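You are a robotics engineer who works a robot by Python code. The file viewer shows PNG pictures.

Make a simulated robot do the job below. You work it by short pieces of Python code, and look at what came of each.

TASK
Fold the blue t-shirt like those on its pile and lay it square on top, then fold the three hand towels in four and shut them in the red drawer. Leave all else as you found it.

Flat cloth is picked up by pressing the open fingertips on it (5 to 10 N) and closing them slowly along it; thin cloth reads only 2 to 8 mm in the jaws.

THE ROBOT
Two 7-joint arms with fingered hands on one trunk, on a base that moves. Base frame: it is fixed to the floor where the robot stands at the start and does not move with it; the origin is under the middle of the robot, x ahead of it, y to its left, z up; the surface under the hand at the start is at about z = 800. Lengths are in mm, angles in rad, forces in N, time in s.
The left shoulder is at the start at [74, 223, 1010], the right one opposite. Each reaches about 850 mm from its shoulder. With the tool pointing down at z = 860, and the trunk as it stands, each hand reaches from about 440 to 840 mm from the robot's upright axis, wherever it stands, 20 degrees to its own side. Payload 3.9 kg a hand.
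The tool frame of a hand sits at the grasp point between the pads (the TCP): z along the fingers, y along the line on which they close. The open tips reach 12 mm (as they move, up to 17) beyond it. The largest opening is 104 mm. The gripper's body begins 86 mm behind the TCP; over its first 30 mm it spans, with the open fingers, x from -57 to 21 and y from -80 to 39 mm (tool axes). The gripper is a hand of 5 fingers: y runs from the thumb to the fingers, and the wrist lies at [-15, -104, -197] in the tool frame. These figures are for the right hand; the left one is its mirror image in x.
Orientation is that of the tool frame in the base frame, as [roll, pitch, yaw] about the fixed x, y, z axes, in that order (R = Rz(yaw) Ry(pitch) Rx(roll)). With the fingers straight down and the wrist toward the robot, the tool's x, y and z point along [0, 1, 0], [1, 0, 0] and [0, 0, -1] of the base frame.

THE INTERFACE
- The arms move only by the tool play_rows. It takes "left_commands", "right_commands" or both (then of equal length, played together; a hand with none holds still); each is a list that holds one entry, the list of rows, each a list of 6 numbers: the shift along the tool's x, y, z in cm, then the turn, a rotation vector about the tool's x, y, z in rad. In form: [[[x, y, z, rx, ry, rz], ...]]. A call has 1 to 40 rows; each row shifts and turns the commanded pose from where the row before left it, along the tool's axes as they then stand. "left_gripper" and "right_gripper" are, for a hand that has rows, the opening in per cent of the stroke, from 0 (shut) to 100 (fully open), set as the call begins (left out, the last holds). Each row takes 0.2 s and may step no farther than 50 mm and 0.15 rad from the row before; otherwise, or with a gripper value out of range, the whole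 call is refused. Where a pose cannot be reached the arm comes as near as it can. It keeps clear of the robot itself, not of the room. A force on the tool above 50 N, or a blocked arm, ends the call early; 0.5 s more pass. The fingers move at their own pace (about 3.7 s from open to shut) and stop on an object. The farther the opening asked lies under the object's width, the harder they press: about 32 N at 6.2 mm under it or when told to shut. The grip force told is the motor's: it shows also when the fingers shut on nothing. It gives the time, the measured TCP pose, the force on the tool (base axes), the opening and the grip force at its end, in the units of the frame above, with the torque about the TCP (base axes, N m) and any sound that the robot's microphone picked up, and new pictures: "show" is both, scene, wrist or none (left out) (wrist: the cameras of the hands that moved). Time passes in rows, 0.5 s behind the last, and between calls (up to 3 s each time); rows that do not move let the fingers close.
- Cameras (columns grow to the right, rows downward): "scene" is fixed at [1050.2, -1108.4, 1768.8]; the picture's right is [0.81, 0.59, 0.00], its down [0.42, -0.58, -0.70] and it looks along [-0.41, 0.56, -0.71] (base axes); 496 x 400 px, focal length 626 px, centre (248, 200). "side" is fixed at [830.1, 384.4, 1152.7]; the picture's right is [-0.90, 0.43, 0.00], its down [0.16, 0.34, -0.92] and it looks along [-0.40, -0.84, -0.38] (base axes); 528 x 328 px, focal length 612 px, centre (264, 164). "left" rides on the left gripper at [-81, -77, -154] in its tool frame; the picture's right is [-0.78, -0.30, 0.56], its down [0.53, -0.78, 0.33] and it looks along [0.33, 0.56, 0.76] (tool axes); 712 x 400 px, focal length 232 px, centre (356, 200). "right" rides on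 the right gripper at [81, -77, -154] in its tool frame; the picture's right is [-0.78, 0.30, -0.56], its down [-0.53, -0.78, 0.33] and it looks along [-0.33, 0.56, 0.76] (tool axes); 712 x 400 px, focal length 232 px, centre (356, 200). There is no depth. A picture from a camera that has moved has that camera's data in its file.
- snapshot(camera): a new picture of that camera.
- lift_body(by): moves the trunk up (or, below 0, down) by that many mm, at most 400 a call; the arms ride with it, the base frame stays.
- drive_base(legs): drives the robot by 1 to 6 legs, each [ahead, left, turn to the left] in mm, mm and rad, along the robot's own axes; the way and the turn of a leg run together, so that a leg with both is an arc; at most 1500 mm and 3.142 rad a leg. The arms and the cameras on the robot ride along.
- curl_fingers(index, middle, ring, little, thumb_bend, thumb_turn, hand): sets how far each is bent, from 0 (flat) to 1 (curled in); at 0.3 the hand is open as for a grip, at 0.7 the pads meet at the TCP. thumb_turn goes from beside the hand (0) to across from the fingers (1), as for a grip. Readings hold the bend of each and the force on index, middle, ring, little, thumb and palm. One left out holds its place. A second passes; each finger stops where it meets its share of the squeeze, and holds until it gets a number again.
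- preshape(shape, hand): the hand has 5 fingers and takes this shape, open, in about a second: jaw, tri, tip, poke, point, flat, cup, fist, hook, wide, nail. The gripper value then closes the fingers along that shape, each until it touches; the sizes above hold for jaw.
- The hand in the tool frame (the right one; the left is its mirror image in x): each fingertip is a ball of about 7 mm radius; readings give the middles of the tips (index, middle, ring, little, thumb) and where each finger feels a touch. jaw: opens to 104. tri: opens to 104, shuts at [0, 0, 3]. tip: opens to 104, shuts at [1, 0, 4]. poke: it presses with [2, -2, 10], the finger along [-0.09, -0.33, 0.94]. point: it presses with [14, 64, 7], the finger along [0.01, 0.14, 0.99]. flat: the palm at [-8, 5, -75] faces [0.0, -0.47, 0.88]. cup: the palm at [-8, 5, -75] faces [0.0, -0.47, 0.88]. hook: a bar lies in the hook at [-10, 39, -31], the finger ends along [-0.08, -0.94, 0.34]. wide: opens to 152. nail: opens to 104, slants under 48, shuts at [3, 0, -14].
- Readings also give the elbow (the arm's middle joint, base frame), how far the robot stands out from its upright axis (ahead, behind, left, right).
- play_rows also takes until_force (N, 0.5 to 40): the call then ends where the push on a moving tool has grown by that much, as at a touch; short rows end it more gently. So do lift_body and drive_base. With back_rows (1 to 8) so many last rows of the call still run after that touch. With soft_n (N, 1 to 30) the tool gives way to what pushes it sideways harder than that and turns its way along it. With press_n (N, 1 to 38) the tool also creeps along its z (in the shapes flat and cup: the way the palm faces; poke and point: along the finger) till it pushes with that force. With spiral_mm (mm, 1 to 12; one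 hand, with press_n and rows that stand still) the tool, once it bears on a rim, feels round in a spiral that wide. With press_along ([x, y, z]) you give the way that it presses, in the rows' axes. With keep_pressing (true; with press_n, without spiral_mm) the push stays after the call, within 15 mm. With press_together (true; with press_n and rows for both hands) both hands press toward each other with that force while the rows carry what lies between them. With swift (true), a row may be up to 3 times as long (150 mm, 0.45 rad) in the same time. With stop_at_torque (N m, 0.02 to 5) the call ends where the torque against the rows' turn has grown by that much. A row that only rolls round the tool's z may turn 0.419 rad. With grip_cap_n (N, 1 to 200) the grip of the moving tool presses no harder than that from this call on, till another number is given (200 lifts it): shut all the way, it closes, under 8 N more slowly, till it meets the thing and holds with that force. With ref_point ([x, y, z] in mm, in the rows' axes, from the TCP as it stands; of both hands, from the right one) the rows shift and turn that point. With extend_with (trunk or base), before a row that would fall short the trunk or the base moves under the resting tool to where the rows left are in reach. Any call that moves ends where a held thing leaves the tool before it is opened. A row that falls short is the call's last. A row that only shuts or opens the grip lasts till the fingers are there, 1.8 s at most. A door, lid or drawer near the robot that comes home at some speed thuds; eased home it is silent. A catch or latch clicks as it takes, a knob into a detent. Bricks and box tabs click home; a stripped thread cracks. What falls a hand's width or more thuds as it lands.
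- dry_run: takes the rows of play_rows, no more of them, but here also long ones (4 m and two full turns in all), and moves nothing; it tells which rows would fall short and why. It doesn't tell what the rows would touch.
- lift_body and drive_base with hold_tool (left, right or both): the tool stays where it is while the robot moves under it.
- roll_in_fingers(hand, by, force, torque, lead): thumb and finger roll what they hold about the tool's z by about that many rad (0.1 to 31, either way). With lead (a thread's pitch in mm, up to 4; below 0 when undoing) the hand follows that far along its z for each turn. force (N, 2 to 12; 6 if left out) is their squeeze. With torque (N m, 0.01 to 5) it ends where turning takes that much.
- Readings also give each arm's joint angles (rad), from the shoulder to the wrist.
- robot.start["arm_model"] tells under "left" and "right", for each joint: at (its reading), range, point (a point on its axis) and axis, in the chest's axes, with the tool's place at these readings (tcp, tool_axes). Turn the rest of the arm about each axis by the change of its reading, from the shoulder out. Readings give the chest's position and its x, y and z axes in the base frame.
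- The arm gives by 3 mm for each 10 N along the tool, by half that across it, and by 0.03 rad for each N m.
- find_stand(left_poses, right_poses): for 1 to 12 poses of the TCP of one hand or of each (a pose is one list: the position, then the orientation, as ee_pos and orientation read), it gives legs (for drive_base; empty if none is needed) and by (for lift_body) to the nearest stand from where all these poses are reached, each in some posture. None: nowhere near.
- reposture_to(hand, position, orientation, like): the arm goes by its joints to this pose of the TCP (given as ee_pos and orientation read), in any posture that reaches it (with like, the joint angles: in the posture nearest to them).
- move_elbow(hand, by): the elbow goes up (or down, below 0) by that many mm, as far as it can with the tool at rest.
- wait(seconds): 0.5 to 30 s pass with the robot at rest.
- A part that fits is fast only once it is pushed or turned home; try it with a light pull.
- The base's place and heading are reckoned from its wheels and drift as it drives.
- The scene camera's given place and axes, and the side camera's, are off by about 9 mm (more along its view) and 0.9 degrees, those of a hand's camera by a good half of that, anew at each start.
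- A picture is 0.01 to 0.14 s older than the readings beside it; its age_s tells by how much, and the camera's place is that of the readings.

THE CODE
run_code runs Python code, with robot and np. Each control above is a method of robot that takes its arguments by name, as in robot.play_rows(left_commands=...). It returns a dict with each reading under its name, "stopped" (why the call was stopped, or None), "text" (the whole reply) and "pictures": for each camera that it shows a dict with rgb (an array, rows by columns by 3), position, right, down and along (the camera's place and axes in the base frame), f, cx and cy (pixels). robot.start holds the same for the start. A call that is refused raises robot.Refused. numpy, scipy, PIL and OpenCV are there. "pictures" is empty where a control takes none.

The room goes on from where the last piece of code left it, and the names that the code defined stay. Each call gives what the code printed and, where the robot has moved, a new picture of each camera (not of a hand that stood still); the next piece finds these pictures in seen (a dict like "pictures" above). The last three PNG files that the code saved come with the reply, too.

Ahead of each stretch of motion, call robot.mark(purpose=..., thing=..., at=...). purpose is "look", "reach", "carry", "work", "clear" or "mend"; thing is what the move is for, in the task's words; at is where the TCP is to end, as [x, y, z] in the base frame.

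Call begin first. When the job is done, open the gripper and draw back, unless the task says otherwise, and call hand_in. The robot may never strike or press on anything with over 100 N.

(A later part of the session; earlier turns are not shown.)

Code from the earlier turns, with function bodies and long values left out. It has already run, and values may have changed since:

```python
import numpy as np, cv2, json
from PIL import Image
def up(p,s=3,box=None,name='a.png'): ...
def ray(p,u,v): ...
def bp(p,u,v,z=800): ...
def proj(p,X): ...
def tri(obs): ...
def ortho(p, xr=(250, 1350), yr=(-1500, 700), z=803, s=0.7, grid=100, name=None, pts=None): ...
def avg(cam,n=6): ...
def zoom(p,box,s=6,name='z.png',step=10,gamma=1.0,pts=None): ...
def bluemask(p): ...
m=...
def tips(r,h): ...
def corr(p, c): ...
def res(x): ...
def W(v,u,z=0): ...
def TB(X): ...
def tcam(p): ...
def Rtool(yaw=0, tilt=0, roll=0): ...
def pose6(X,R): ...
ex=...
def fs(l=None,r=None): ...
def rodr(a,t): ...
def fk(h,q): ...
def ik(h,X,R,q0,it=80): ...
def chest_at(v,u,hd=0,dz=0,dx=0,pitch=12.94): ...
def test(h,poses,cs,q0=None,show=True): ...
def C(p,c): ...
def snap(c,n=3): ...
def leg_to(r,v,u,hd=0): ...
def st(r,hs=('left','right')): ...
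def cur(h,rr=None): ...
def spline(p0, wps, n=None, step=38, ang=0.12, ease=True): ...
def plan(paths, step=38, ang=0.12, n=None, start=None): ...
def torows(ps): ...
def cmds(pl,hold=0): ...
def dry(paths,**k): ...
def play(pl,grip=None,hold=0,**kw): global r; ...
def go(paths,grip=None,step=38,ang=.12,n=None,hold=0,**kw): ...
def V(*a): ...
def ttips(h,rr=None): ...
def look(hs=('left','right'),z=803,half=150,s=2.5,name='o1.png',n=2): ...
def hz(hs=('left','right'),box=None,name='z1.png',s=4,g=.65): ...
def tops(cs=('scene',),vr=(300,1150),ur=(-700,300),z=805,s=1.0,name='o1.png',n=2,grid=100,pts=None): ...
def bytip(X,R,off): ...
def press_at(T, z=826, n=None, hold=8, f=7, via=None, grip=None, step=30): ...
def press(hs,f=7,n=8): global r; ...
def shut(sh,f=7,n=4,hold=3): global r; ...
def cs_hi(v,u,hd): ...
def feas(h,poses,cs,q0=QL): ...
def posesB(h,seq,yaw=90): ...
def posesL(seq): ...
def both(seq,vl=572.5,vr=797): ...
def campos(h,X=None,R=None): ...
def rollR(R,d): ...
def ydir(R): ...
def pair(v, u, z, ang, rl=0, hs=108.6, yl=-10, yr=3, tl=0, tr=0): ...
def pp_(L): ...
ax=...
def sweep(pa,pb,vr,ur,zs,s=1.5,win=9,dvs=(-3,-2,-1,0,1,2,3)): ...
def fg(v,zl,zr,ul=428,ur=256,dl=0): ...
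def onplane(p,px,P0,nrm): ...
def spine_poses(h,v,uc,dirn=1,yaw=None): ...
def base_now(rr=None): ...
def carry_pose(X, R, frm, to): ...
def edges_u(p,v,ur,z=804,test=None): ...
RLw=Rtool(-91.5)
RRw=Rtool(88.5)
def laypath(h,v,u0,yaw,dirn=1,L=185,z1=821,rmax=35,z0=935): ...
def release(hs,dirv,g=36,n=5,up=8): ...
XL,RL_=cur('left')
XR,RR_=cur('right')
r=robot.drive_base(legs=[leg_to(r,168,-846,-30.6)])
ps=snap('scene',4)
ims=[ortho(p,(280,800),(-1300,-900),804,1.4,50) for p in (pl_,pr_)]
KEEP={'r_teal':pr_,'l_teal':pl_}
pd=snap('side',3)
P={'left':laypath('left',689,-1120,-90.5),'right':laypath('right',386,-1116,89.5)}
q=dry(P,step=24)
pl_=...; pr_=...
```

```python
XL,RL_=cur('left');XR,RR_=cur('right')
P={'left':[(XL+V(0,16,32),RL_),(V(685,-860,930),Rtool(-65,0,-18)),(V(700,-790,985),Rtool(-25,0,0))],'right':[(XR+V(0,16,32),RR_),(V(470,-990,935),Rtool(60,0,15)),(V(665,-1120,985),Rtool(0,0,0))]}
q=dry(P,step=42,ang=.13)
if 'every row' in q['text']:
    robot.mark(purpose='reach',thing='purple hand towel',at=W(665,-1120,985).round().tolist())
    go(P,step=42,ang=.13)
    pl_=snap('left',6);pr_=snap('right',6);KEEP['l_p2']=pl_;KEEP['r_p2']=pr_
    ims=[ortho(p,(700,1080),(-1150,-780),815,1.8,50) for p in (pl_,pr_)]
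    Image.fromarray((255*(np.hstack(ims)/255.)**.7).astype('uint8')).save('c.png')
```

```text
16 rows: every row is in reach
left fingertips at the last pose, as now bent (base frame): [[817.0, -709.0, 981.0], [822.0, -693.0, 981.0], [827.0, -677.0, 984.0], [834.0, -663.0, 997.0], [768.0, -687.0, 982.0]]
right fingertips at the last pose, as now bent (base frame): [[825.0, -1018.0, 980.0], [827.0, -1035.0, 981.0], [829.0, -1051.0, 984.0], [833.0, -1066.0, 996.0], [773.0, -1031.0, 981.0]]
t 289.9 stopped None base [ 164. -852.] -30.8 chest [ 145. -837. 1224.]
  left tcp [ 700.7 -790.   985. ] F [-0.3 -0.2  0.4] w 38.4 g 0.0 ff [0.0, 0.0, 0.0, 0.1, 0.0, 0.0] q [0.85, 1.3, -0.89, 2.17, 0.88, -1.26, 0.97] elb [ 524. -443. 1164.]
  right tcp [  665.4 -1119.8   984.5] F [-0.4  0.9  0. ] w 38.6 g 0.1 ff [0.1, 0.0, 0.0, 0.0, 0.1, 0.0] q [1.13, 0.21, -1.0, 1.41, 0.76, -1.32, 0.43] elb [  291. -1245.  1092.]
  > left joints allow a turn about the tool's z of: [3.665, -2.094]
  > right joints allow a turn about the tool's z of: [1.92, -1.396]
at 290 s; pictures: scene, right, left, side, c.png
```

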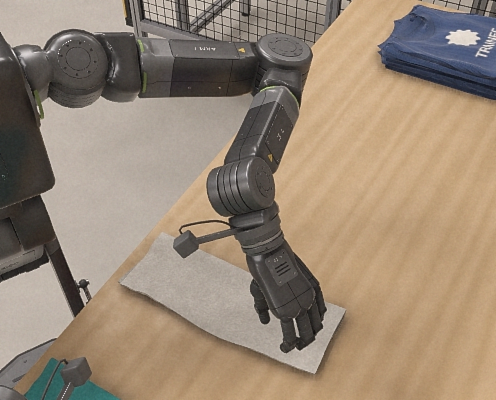

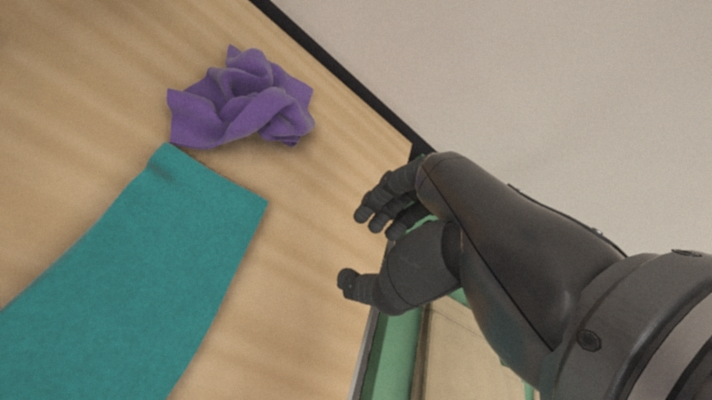

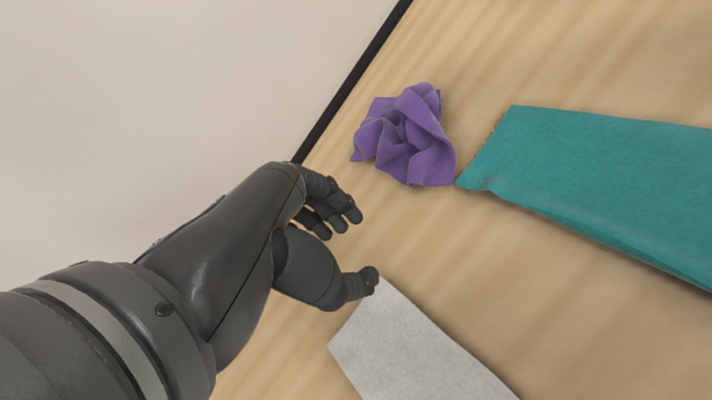

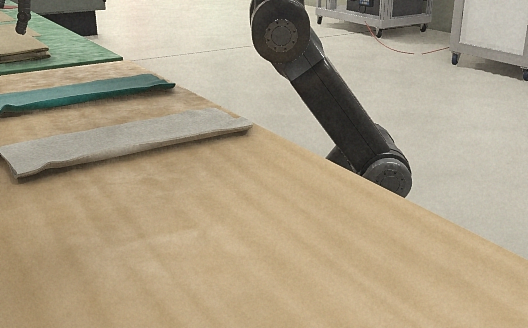

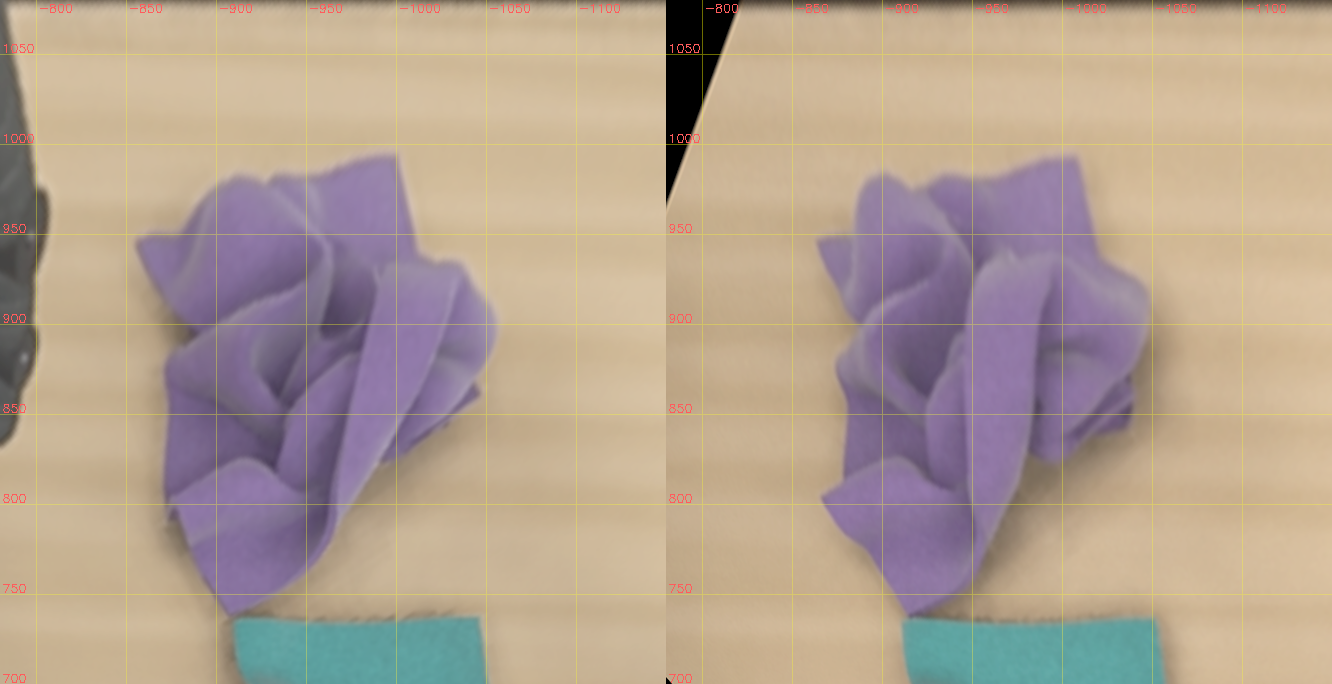

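```python
pl_=snap('left',16);pr_=snap('right',16)
def enh(im):
    im=im.astype(float);b=cv2.GaussianBlur(im,(0,0),7);return np.clip((im+1.2*(im-b)-110)*1.5+120,0,255).astype('uint8')
Image.fromarray(enh(zoom(pl_,(340,70,470,200),9,None,10,.7))).save('a.png')
Image.fromarray(enh(zoom(pr_,(155,35,325,160),8,None,10,.7))).save('b.png')
```

```text
at 290 s; pictures: a.png, b.png
```

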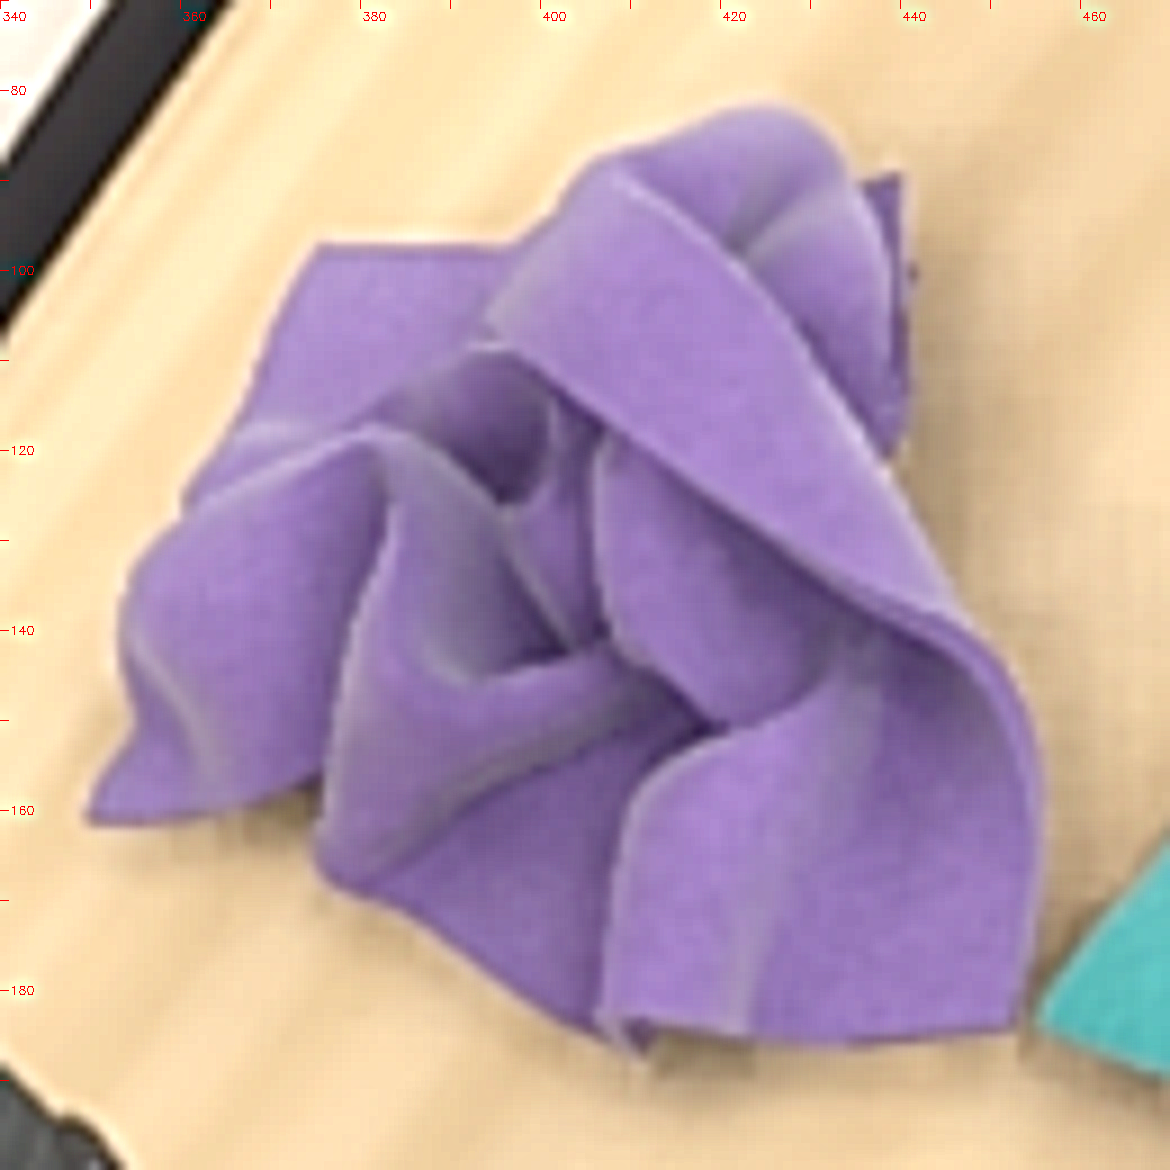

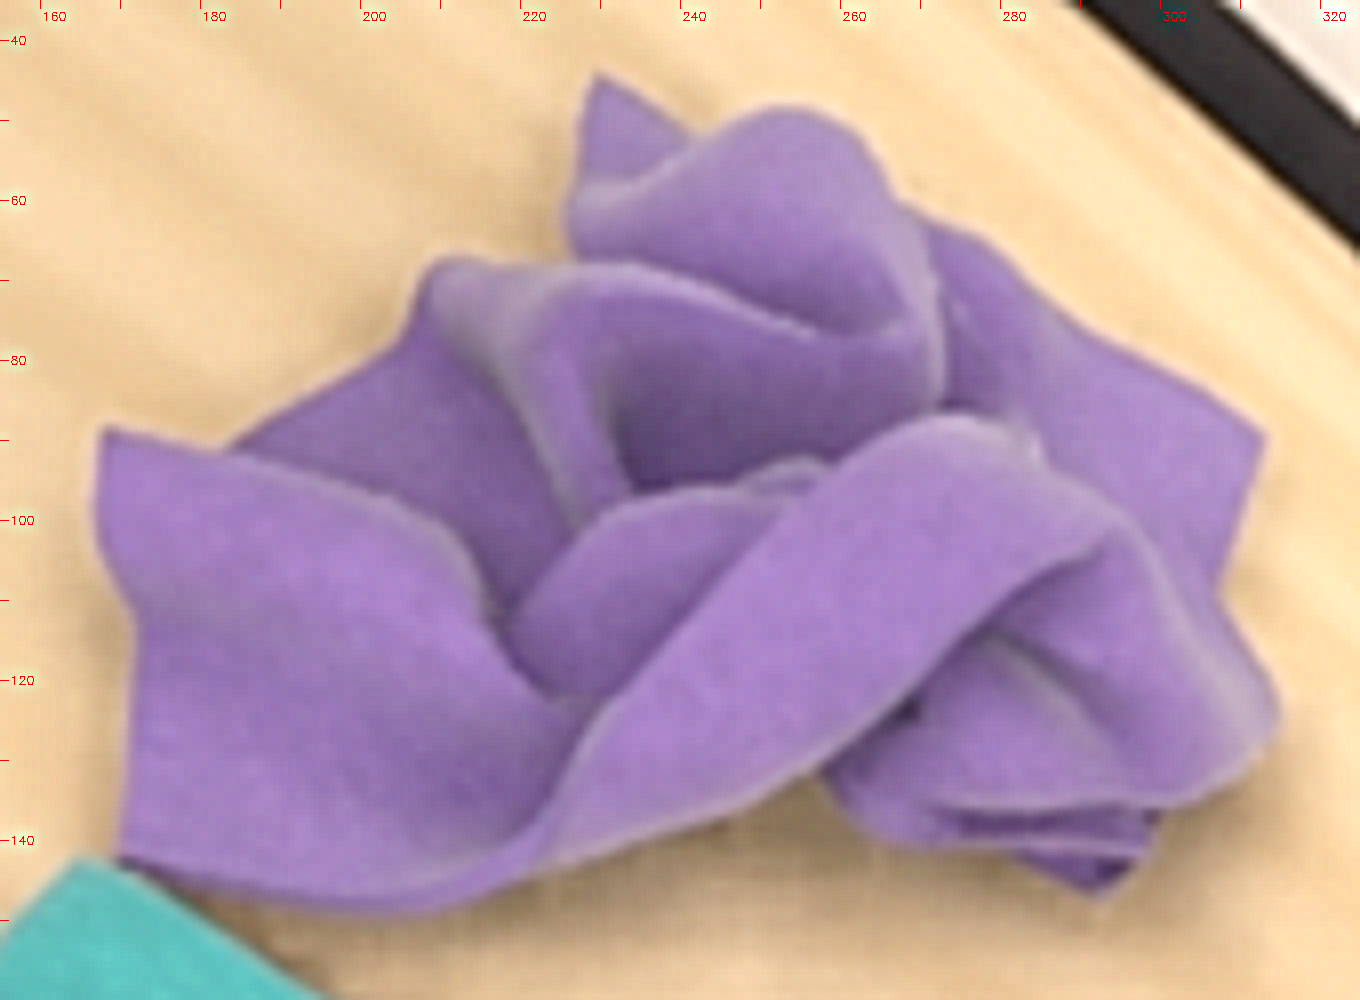

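```python
for nm,a,b in [('A',(452.5,184.3),(169.7,142.3)),('B',(375,97),(313.3,89.5)),('C',(349.3,161.5),(229.7,44)),('D',(406.5,183),(168,88.3)),('E',(440,89),(298,142)),('E2',(441.5,100),(292.5,147)),('teal',(455,183),(165,142)),('teal2',(511,104),(268,201)),('peak',(394,108),(275,87)),('fold',(377,166),(209,69)),('pk2',(381,118),(270,73)),('Dridge',(412,156),(207,99))]:
    X,e=tri([(pl_,*a),(pr_,*b)]);print(nm,X.round(),np.round(e,1).tolist())
Z,S=sweep(pl_,pr_,(720,1010),(-1070,-840),np.arange(800,900,2.5),s=1.5,win=6,dvs=(-3,0,3))
import matplotlib
matplotlib.use('Agg');import matplotlib.pyplot as plt
fig,ax=plt.subplots(1,2,figsize=(13,8));ex=(-840,-1070,720,1010)
ax[0].imshow(ortho(pl_,(720,1010),(-1070,-840),830,3,0),extent=ex);m=ax[1].imshow(np.where(S>.7,Z,np.nan),extent=ex,cmap='turbo');plt.colorbar(m);plt.tight_layout();plt.savefig('a.png',dpi=90)
```

```text
A [ 743. -910.  803.] [[-0.0, -0.0], [-0.0, 0.0]]
B [ 1010. -1007.   802.] [[0.2, 0.2], [0.2, -0.3]]
C [ 961. -856.  801.] [[-0.1, -0.1], [-0.1, 0.2]]
D [ 794. -873.  830.] [[-0.0, -0.0], [-0.0, 0.0]]
E [  851. -1040.   826.] [[0.4, 0.3], [0.3, -0.5]]
E2 [  855. -1037.   801.] [[0.2, 0.1], [0.1, -0.2]]
teal [ 735. -911.  815.] [[0.3, 0.2], [0.3, -0.3]]
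teal2 [  741. -1051.   808.] [[0.7, 0.3], [0.4, -0.6]]
peak [ 882. -968.  861.] [[-0.2, -0.2], [-0.2, 0.3]]
fold [ 875. -875.  815.] [[0.5, 0.4], [0.4, -0.6]]
pk2 [ 905. -948.  854.] [[-1.1, -0.9], [-1.0, 1.3]]
Dridge [ 809. -913.  838.] [[0.2, 0.1], [0.2, -0.3]]
Traceback (most recent call last):
  File "code95", line 4, in <module>
    import matplotlib
ModuleNotFoundError: No module named 'matplotlib'
at 290 s; pictures: none, as the robot has not moved
```

```python
for nm,a,b in [('valley',(355,151),(243,53)),('ridgeAC',(364,159.5),(226,61)),('archtop',(354,136),(252,48.5)),('arch2',(358,128),(262,52)),('AC2',(374,156),(228,67))]:
    X,e=tri([(pl_,*a),(pr_,*b)]);print(nm,X.round(),np.round(e,1).tolist())
ims=[]
for z in (803,820,840):
    ims.append(np.vstack([enh(ortho(p,(880,1020),(-960,-830),z,3.4,20)) for p in (pl_,pr_)]))
Image.fromarray(np.hstack(ims)).save('a.png')
qL=np.array(r['left_joint angles']);qR=np.array(r['right_joint angles'])
for S_ in [(300,-600,-45),(330,-620,-45),(320,-680,-40),(330,-700,-30),(330,-740,-45),(300,-740,-30)]:
    o=[]
    for yw in (-70,-85,-100):
        for tl in (0,-15):
            w,qs,el=feas('left',[((945,-890,900),Rtool(yw,tl)),((945,-890,813),Rtool(yw,tl))],cs_hi(*S_),qL);o.append(round(w))
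    w,qs,el=feas('right',[((770,-913,900),Rtool(-54)),((770,-913,813),Rtool(-54))],cs_hi(*S_),qR)
    print(S_,o,'right',round(w),el[-1].round())
```

```text
valley [ 960. -880.  805.] [[0.0, 0.0], [0.0, -0.1]]
ridgeAC [ 922. -874.  805.] [[0.7, 0.5], [0.5, -0.9]]
archtop [ 945. -899.  841.] [[0.8, 0.6], [0.6, -1.1]]
arch2 [ 944. -915.  847.] [[0.2, 0.1], [0.1, -0.2]]
AC2 [ 899. -889.  816.] [[-0.5, -0.4], [-0.5, 0.6]]
(300, -600, -45) [0, 25, 0, 43, 22, 69] right 0 [ 399. -885. 1044.]
(330, -620, -45) [0, 0, 0, 1, 0, 39] right 0 [ 405. -918. 1023.]
(320, -680, -40) [0, 0, 0, 0, 0, 31] right 0 [ 420. -961. 1017.]
(330, -700, -30) [0, 0, 0, 21, 0, 51] right 0 [  444. -1004.   999.]
(330, -740, -45) [0, 0, 0, 0, 0, 0] right 0 [ 428. -977. 1019.]
(300, -740, -30) [0, 0, 0, 32, 12, 61] right 0 [  442. -1003.  1013.]
at 290 s; pictures: a.png
```

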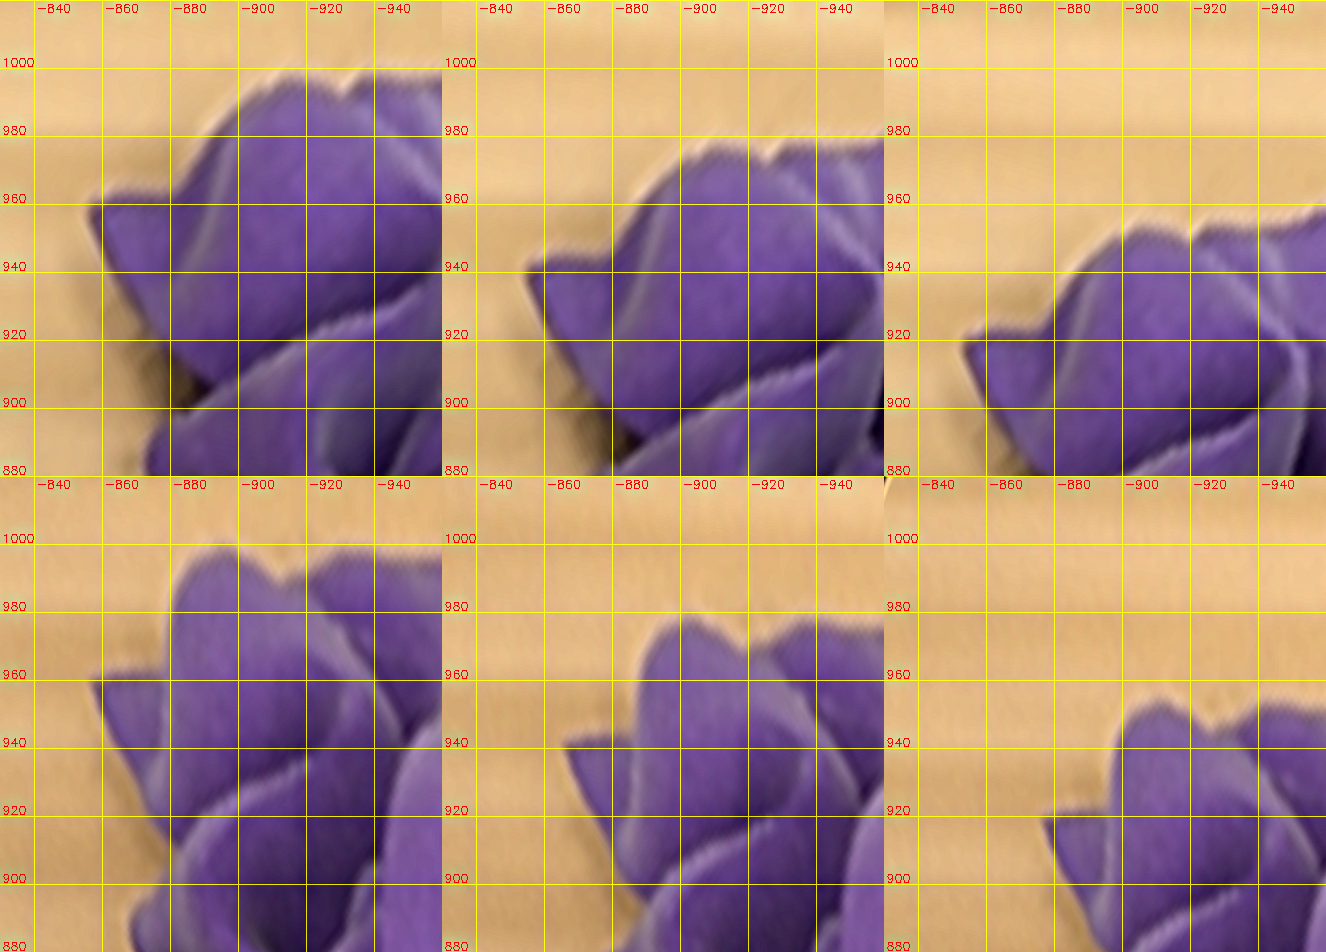

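```python
def rel(p,px,Bs,lat):
    hd=np.radians(Bs[2]);fw=V(np.cos(hd),np.sin(hd),0);lf=V(-np.sin(hd),np.cos(hd),0);B=V(Bs[0],Bs[1],0)
    X=onplane(p,px,B+lf*lat,lf);return round((X-B)@fw),round(X[2])
for w in (80,100,120,140,160):
    print(w,'R hip',rel(ps,(248,22),(230,129,10.2),-w),'L hip',rel(pd,(394,65),(166,-531,-30.6),w),rel(pd,(281,37),(164,-846,-30.8),w),'L thigh',rel(pd,(395,122),(166,-531,-30.6),w),rel(pd,(450,215),(166,-531,-30.6),w))
pd=snap('side',4);zoom(pd,(230,0,430,210),4.5,'a.png',10,.5)
for S_ in [(280,-740,-30),(260,-760,-35),(300,-760,-20),(310,-780,-15),(270,-780,-30)]:
    o=[]
    for yw in (-85,-100):
        for tl,rl in ((0,0),(15,0),(25,0)):
            w,qs,el=feas('left',[((942,-890,900),Rtool(yw,tl)),((942,-890,813),Rtool(yw,tl))],cs_hi(*S_),qL);o.append(round(w))
    w,qs,el=feas('right',[((770,-913,900),Rtool(-54)),((770,-913,813),Rtool(-54))],cs_hi(*S_),qR)
    print(S_,o,'right',round(w),el[-1].round())
```

```text
80 R hip (-52, 926) L hip (-49, 924) (-41, 921) L thigh (-58, 827) (-173, 649)
100 R hip (-45, 938) L hip (-44, 929) (-39, 925) L thigh (-53, 834) (-165, 660)
120 R hip (-38, 950) L hip (-39, 934) (-38, 928) L thigh (-48, 840) (-158, 670)
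140 R hip (-31, 962) L hip (-34, 938) (-37, 932) L thigh (-43, 847) (-150, 680)
160 R hip (-24, 974) L hip (-29, 943) (-36, 936) L thigh (-37, 854) (-142, 691)
(280, -740, -30) [0, 0, 0, 26, 0, 0] right 0 [ 435. -990. 1024.]
(260, -760, -35) [0, 0, 0, 22, 0, 0] right 6 [ 436. -986. 1081.]
(300, -760, -20) [16, 0, 0, 39, 0, 0] right 0 [  467. -1035.  1000.]
(310, -780, -15) [19, 0, 0, 47, 0, 0] right 0 [  507. -1074.  1017.]
(270, -780, -30) [0, 0, 0, 21, 0, 0] right 0 [ 438. -993. 1035.]
at 290 s; pictures: a.png
```

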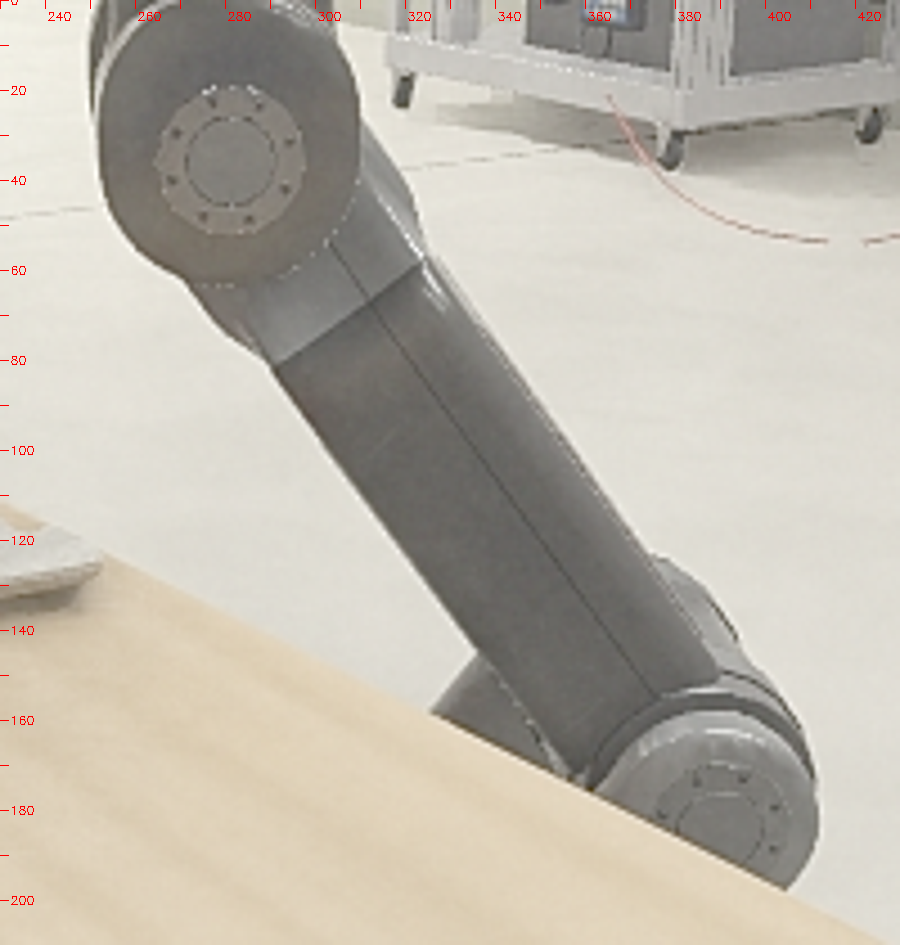

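```python
robot.mark(purpose='reach',thing='purple hand towel',at=W(939,-895,890).round().tolist())
r=robot.drive_base(legs=[leg_to(r,272,-755,-30)]);st(r)
RLp=Rtool(-88,4,0);RRp=Rtool(-48,0,0)
P={'left':[(V(880,-800,960),Rtool(-58,2,0)),(V(939,-893,900),RLp)],'right':[(V(765,-985,950),Rtool(-25)),(V(768,-922,885),RRp)]}
print(np.linalg.norm(campos('left',*P['left'][-1])-campos('right',*P['right'][-1])))
q=dry(P,step=36,ang=.13)
if 'every row' in q['text']:
    go(P,grip={'left':28,'right':21},step=36,ang=.13)
    pl_=snap('left',8);pr_=snap('right',8);KEEP['l_p3']=pl_;KEEP['r_p3']=pr_
    Image.fromarray(np.vstack([zoom(pl_,(250,50,610,330),2.4,None,20,.7),zoom(pr_,(120,50,480,330),2.4,None,20,.7)])).save('a.png')
    ims=[ortho(p,(700,1030),(-1070,-820),805,2.6,20,pts=np.vstack([ttips('left'),ttips('right')])) for p in (pl_,pr_)]
    Image.fromarray((255*(np.hstack(ims)/255.)**.7).astype('uint8')).save('c.png')
```

```text
t 292.0 stopped None base [ 276. -755.] -30.1 chest [ 252. -741. 1224.]
  left tcp [ 807.5 -686.7  984.8] F [ 0.2 -0.3  0.1] w 38.4 g 0.0 ff [0.0, 0.0, 0.0, 0.0, 0.0, 0.1] q [0.85, 1.3, -0.89, 2.17, 0.88, -1.26, 0.97] elb [ 626. -342. 1163.]
  right tcp [  776.8 -1017.6   983.8] F [-0.4  0.7 -0.2] w 38.6 g 0.0 ff [0.1, 0.0, 0.1, 0.1, 0.0, 0.0] q [1.13, 0.21, -1.0, 1.42, 0.76, -1.32, 0.43] elb [  404. -1148.  1091.]
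69.28381271354186
10 rows: every row is in reach
left fingertips at the last pose, as now bent (base frame): [[1042.0, -794.0, 896.0], [1059.0, -791.0, 897.0], [1075.0, -789.0, 901.0], [1089.0, -788.0, 915.0], [1039.0, -741.0, 897.0]]
right fingertips at the last pose, as now bent (base frame): [[901.0, -830.0, 881.0], [890.0, -843.0, 882.0], [879.0, -855.0, 885.0], [871.0, -868.0, 897.0], [857.0, -800.0, 882.0]]
t 294.6 stopped None base [ 276. -755.] -30.1 chest [ 253. -742. 1224.]
  left tcp [ 939.  -893.   899.9] F [-0.6 -0.4 -0.2] w 29.9 g 0.1 ff [0.1, 0.0, 0.0, 0.1, 0.0, 0.1] q [1.15, 0.46, -0.96, 0.82, 1.47, -1.09, -0.92] elb [ 702. -593. 1107.]
  right tcp [ 767.5 -921.7  885.4] F [-0.3  0.6  0. ] w 21.2 g 0.2 ff [0.0, 0.0, 0.1, 0.0, 0.0, 0.1] q [1.05, -0.13, -1.31, 1.22, 0.31, -1.65, 1.51] elb [  448. -1042.  1066.]
  > left joints allow a turn about the tool's z of: [0.349, -2.269]
  > right joints allow a turn about the tool's z of: [0.524, -2.269]
at 295 s; pictures: scene, right, left, side, a.png, c.png
```

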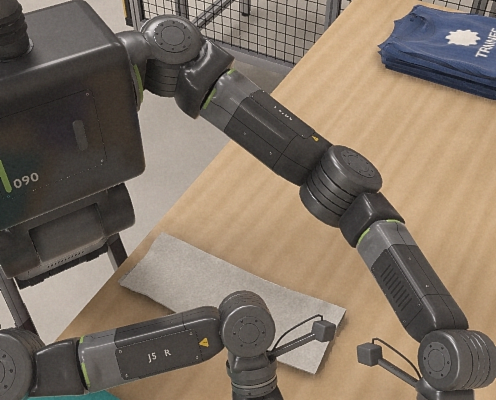

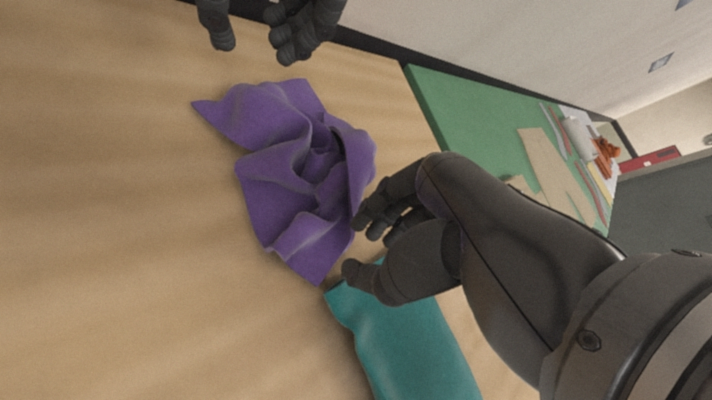

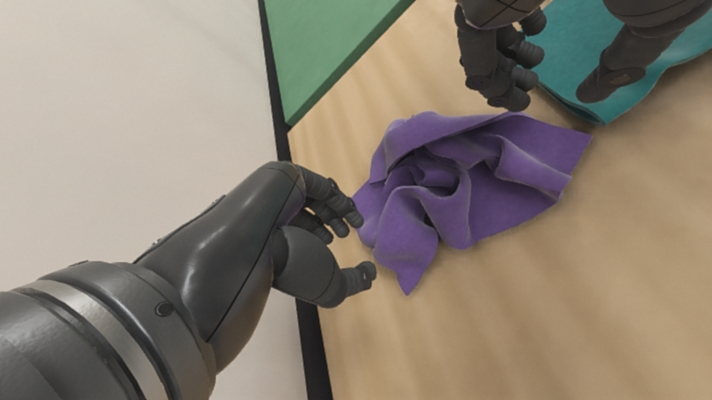

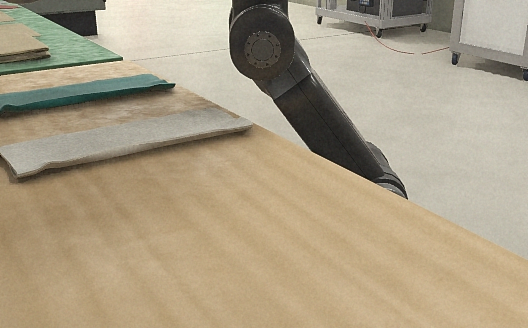

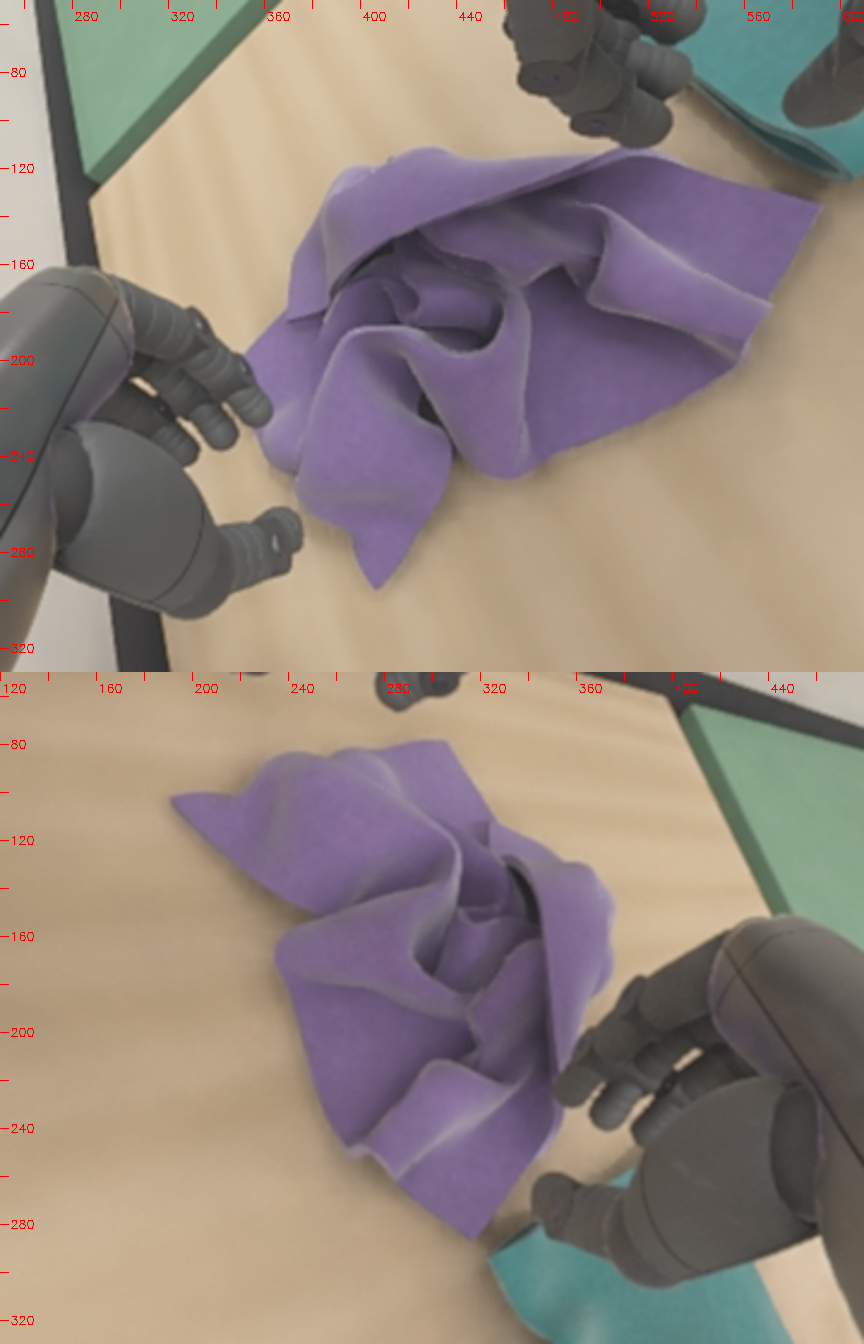

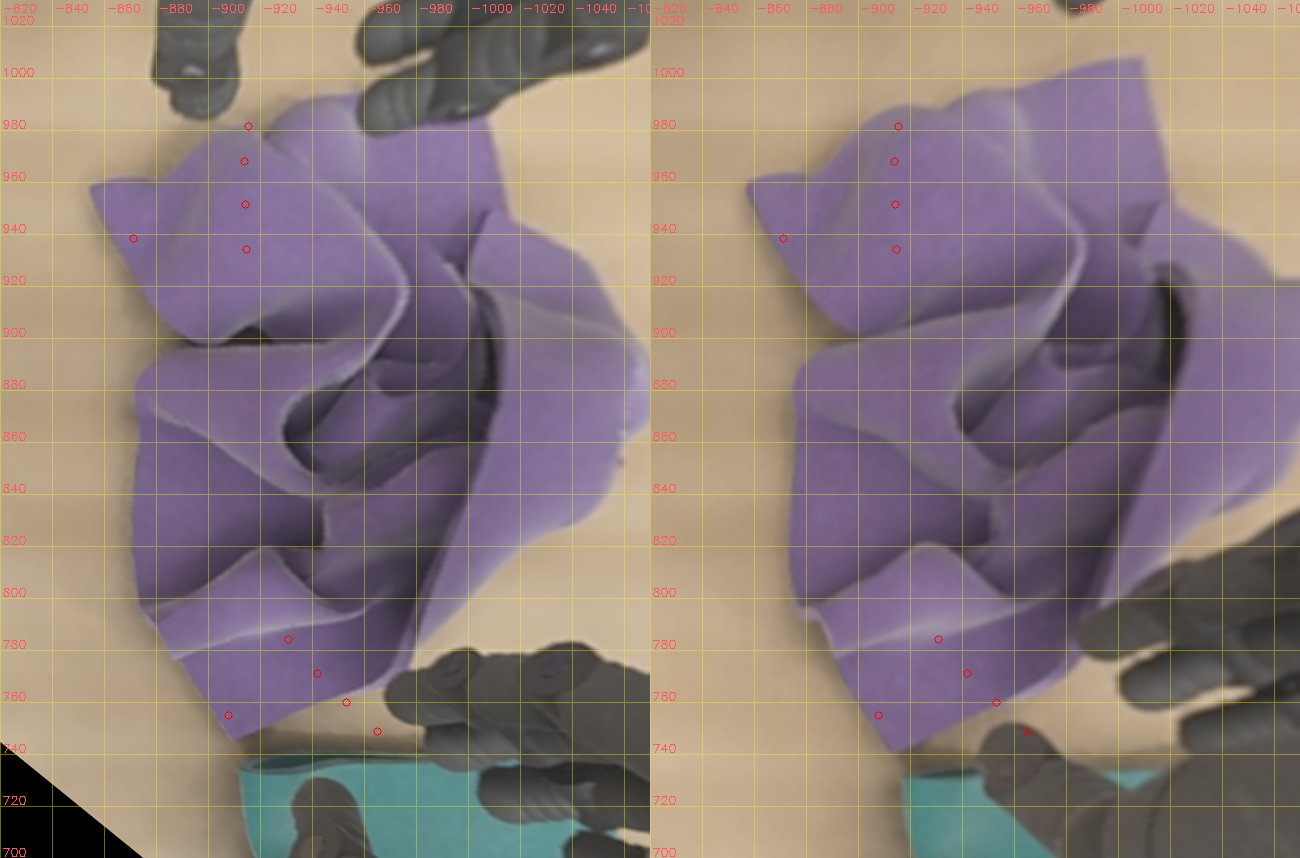

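```python
robot.mark(purpose='reach',thing='purple hand towel',at=W(938,-893,814).round().tolist())
press_at({'left':(938,-893,RLp),'right':(767,-922,Rtool(-52))},z=819,step=22)
press(['left','right'],7,6)
print(ttips('left').round(),ttips('right').round())
pl_=snap('left',4);pr_=snap('right',4)
Image.fromarray(np.vstack([zoom(pl_,(250,50,610,330),2.4,None,20,.7),zoom(pr_,(120,50,480,330),2.4,None,20,.7)])).save('a.png')
```

```text
t 296.1 stopped None base [ 276. -755.] -30.1 chest [ 252. -742. 1224.]
  left tcp [ 938.  -894.1  822.7] F [-0.3  0.   7. ] w 29.9 g 0.0 ff [0.1, 0.0, 0.0, 0.0, 0.1, 0.1] q [1.08, 0.35, -0.94, 0.58, 1.5, -0.98, -1.12] elb [ 688. -624. 1084.]
  right tcp [ 767.4 -921.9  819.2] F [-0.5  0.4  0. ] w 21.2 g 0.0 ff [0.0, 0.0, 0.0, 0.1, 0.1, 0.1] q [1.08, -0.17, -1.53, 1.04, 0.43, -1.49, 1.7] elb [  453. -1031.  1069.]
  > left joints allow a turn about the tool's z of: [0.0, -1.92]
  > right joints allow a turn about the tool's z of: [0.349, -2.269]
t 297.8 stopped None base [ 276. -755.] -30.1 chest [ 252. -742. 1224.]
  left tcp [ 938.5 -893.5  823.1] F [-0.2  0.6  7.1] w 29.9 g 0.1 ff [0.0, 0.0, 0.0, 0.0, 0.1, 0.0] q [1.08, 0.35, -0.93, 0.57, 1.5, -0.99, -1.13] elb [ 688. -624. 1084.]
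  right tcp [ 768.2 -922.2  814.2] F [-1.  -0.6  6.8] w 20.9 g 0.1 ff [0.0, 0.0, 0.0, 0.1, 0.0, 0.0] q [1.07, -0.17, -1.53, 1.03, 0.41, -1.48, 1.7] elb [  453. -1029.  1067.]
  > left joints allow a turn about the tool's z of: [0.0, -1.92]
  > right joints allow a turn about the tool's z of: [0.349, -1.396]
[[ 934. -914.  819.]
 [ 951. -915.  820.]
 [ 968. -914.  824.]
 [ 981. -916.  838.]
 [ 938. -871.  820.]] [[ 784. -933.  810.]
 [ 770. -943.  810.]
 [ 758. -953.  814.]
 [ 746. -965.  826.]
 [ 756. -908.  811.]]
at 298 s; pictures: scene, right, left, side, a.png
```

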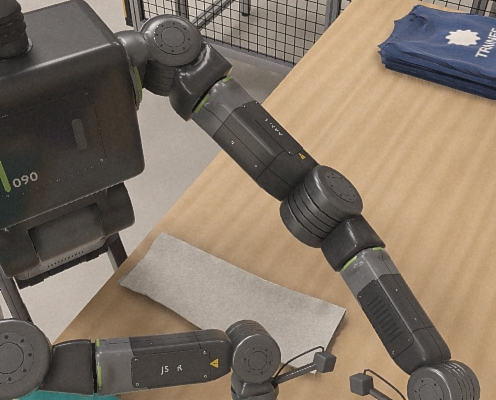

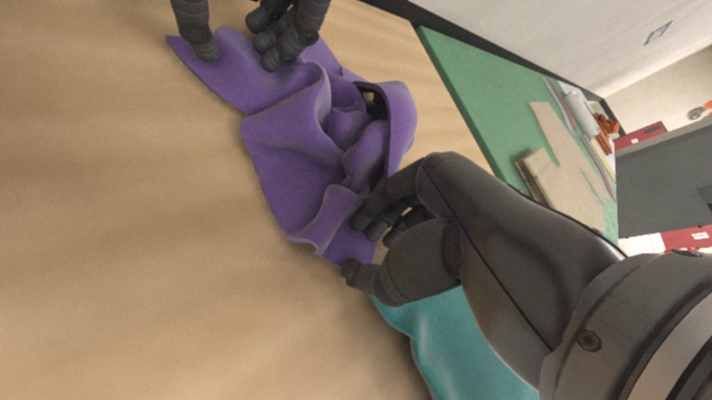

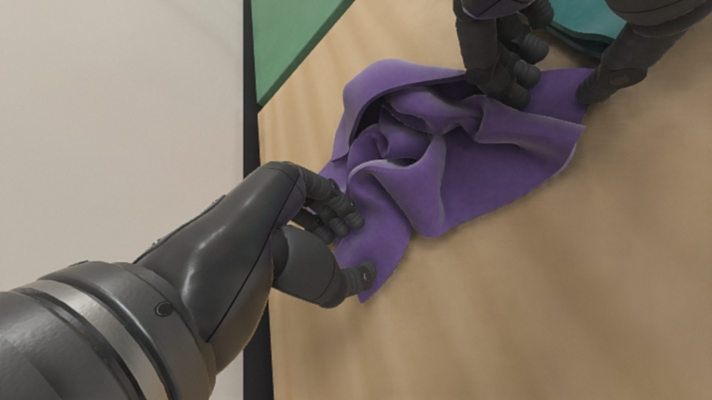

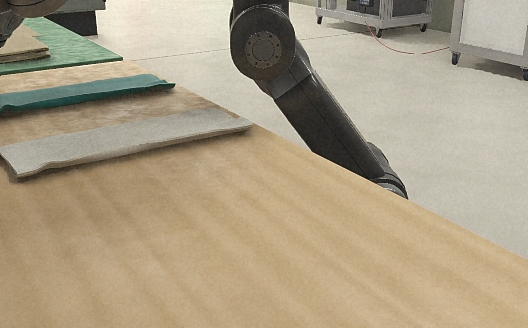

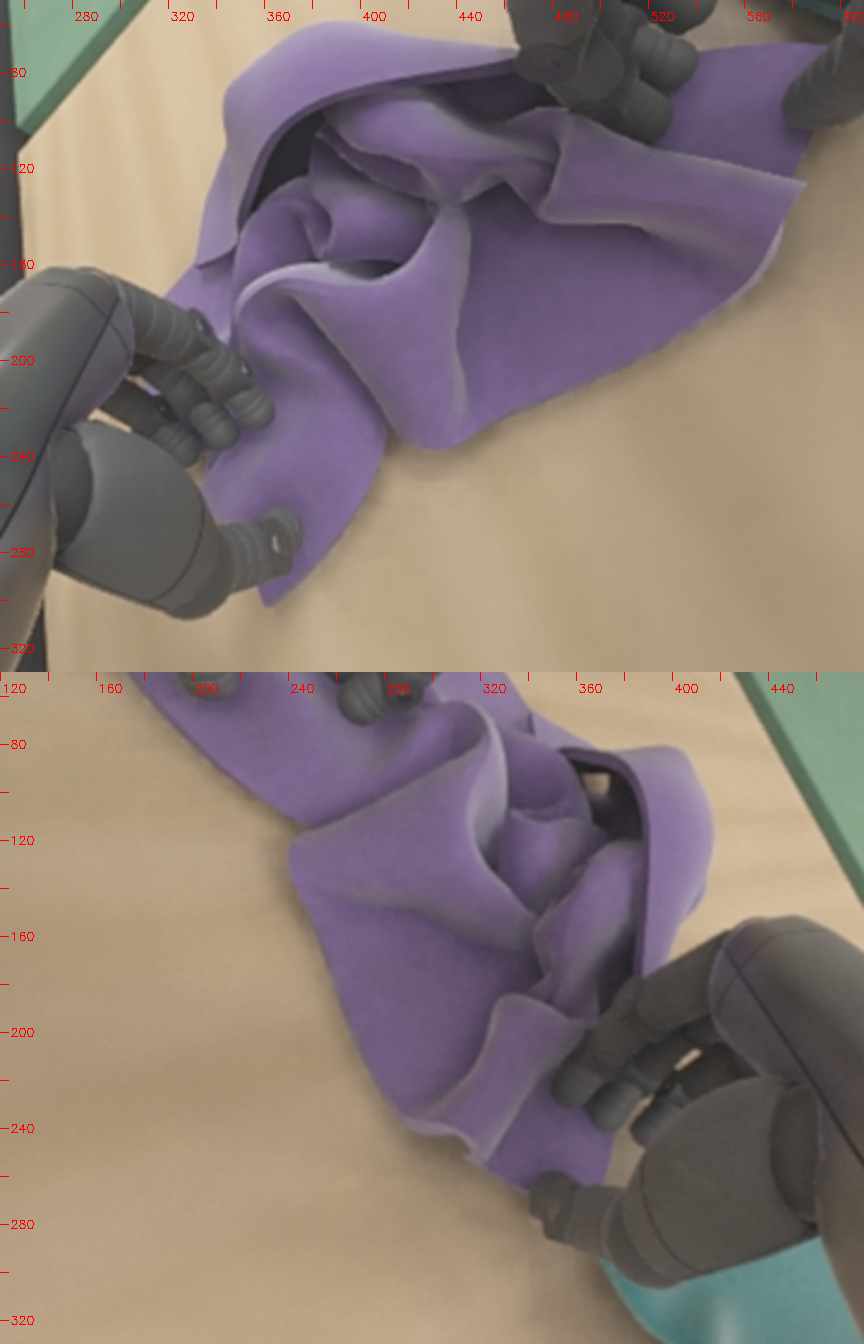

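```python
robot.mark(purpose='work',thing='purple hand towel',at=W(938,-890,824).round().tolist())
r=robot.play_rows(left_commands=[[[0,-.1,-.15,-.05,0,0]]*2+[[0,-.1,0,0,0,0]]*2+[[0.]*6]*5],right_commands=[[[0,.12,0,0,0,0]]*4+[[0.]*6]*5],left_gripper=0,right_gripper=0);st(r)
print(ttips('left').round(),ttips('right').round())
XL,RL_=cur('left');XR,RR_=cur('right')
robot.mark(purpose='work',thing='purple hand towel',at=W(930,-850,900).round().tolist())
go({'left':[(XL+V(-1,8,35),RL_),(V(932,-855,905),Rtool(-85,4,-8))],'right':[(XR+V(0,5,38),RR_),(V(745,-895,900),Rtool(-54,0,-5))]},step=22)
pl_=snap('left',4);pr_=snap('right',4)
Image.fromarray(np.vstack([zoom(pl_,(250,50,650,330),2.4,None,20,.7),zoom(pr_,(80,0,480,330),2.4,None,20,.7)])).save('a.png')
```

```text
t 300.1 stopped None base [ 276. -755.] -30.1 chest [ 252. -742. 1224.]
  left tcp [ 937.  -888.8  823.8] F [-1.5 -0.5  2.9] w 0.0 g 31.9 ff [0.1, 0.0, 0.1, 0.0, 0.0, 0.0] q [1.02, 0.41, -0.87, 0.65, 1.56, -0.96, -1.18] elb [ 685. -603. 1071.]
  right tcp [ 771.2 -925.6  813.9] F [-1.5  0.1  6.4] w 0.0 g 32.0 ff [0.1, 0.0, 0.1, 0.0, 0.0, 0.0] q [1.07, -0.18, -1.53, 1.01, 0.42, -1.46, 1.68] elb [  453. -1029.  1068.]
  > left joints allow a turn about the tool's z of: [0.175, -2.094]
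  > right joints allow a turn about the tool's z of: [0.349, -1.396]
[[ 931. -889.  820.]
 [ 948. -890.  821.]
 [ 965. -887.  825.]
 [ 979. -888.  839.]
 [ 940. -891.  823.]] [[ 776. -921.  811.]
 [ 768. -933.  809.]
 [ 750. -943.  814.]
 [ 739. -952.  826.]
 [ 768. -921.  810.]]
t 302.5 stopped None base [ 276. -755.] -30.1 chest [ 253. -742. 1223.]
  left tcp [ 932.8 -853.6  904.4] F [-0.3 -0.3  0.2] w 0.0 g 2.5 ff [0.1, 0.0, 0.0, 0.0, 0.1, 0.0] q [0.99, 0.64, -0.84, 1.06, 1.53, -1.02, -0.9] elb [ 690. -528. 1083.]
  right tcp [ 744.5 -894.8  898.2] F [-0.3  0.7 -0.5] w 0.0 g 31.9 ff [0.0, 0.0, 0.0, 0.1, 0.0, 0.0] q [1.15, -0.16, -1.5, 1.31, 0.42, -1.78, 1.79] elb [  462. -1039.  1091.]
  > left joints allow a turn about the tool's z of: [0.524, -2.618]
  > right joints allow a turn about the tool's z of: [0.524, -2.967]
at 303 s; pictures: scene, right, left, side, a.png
```

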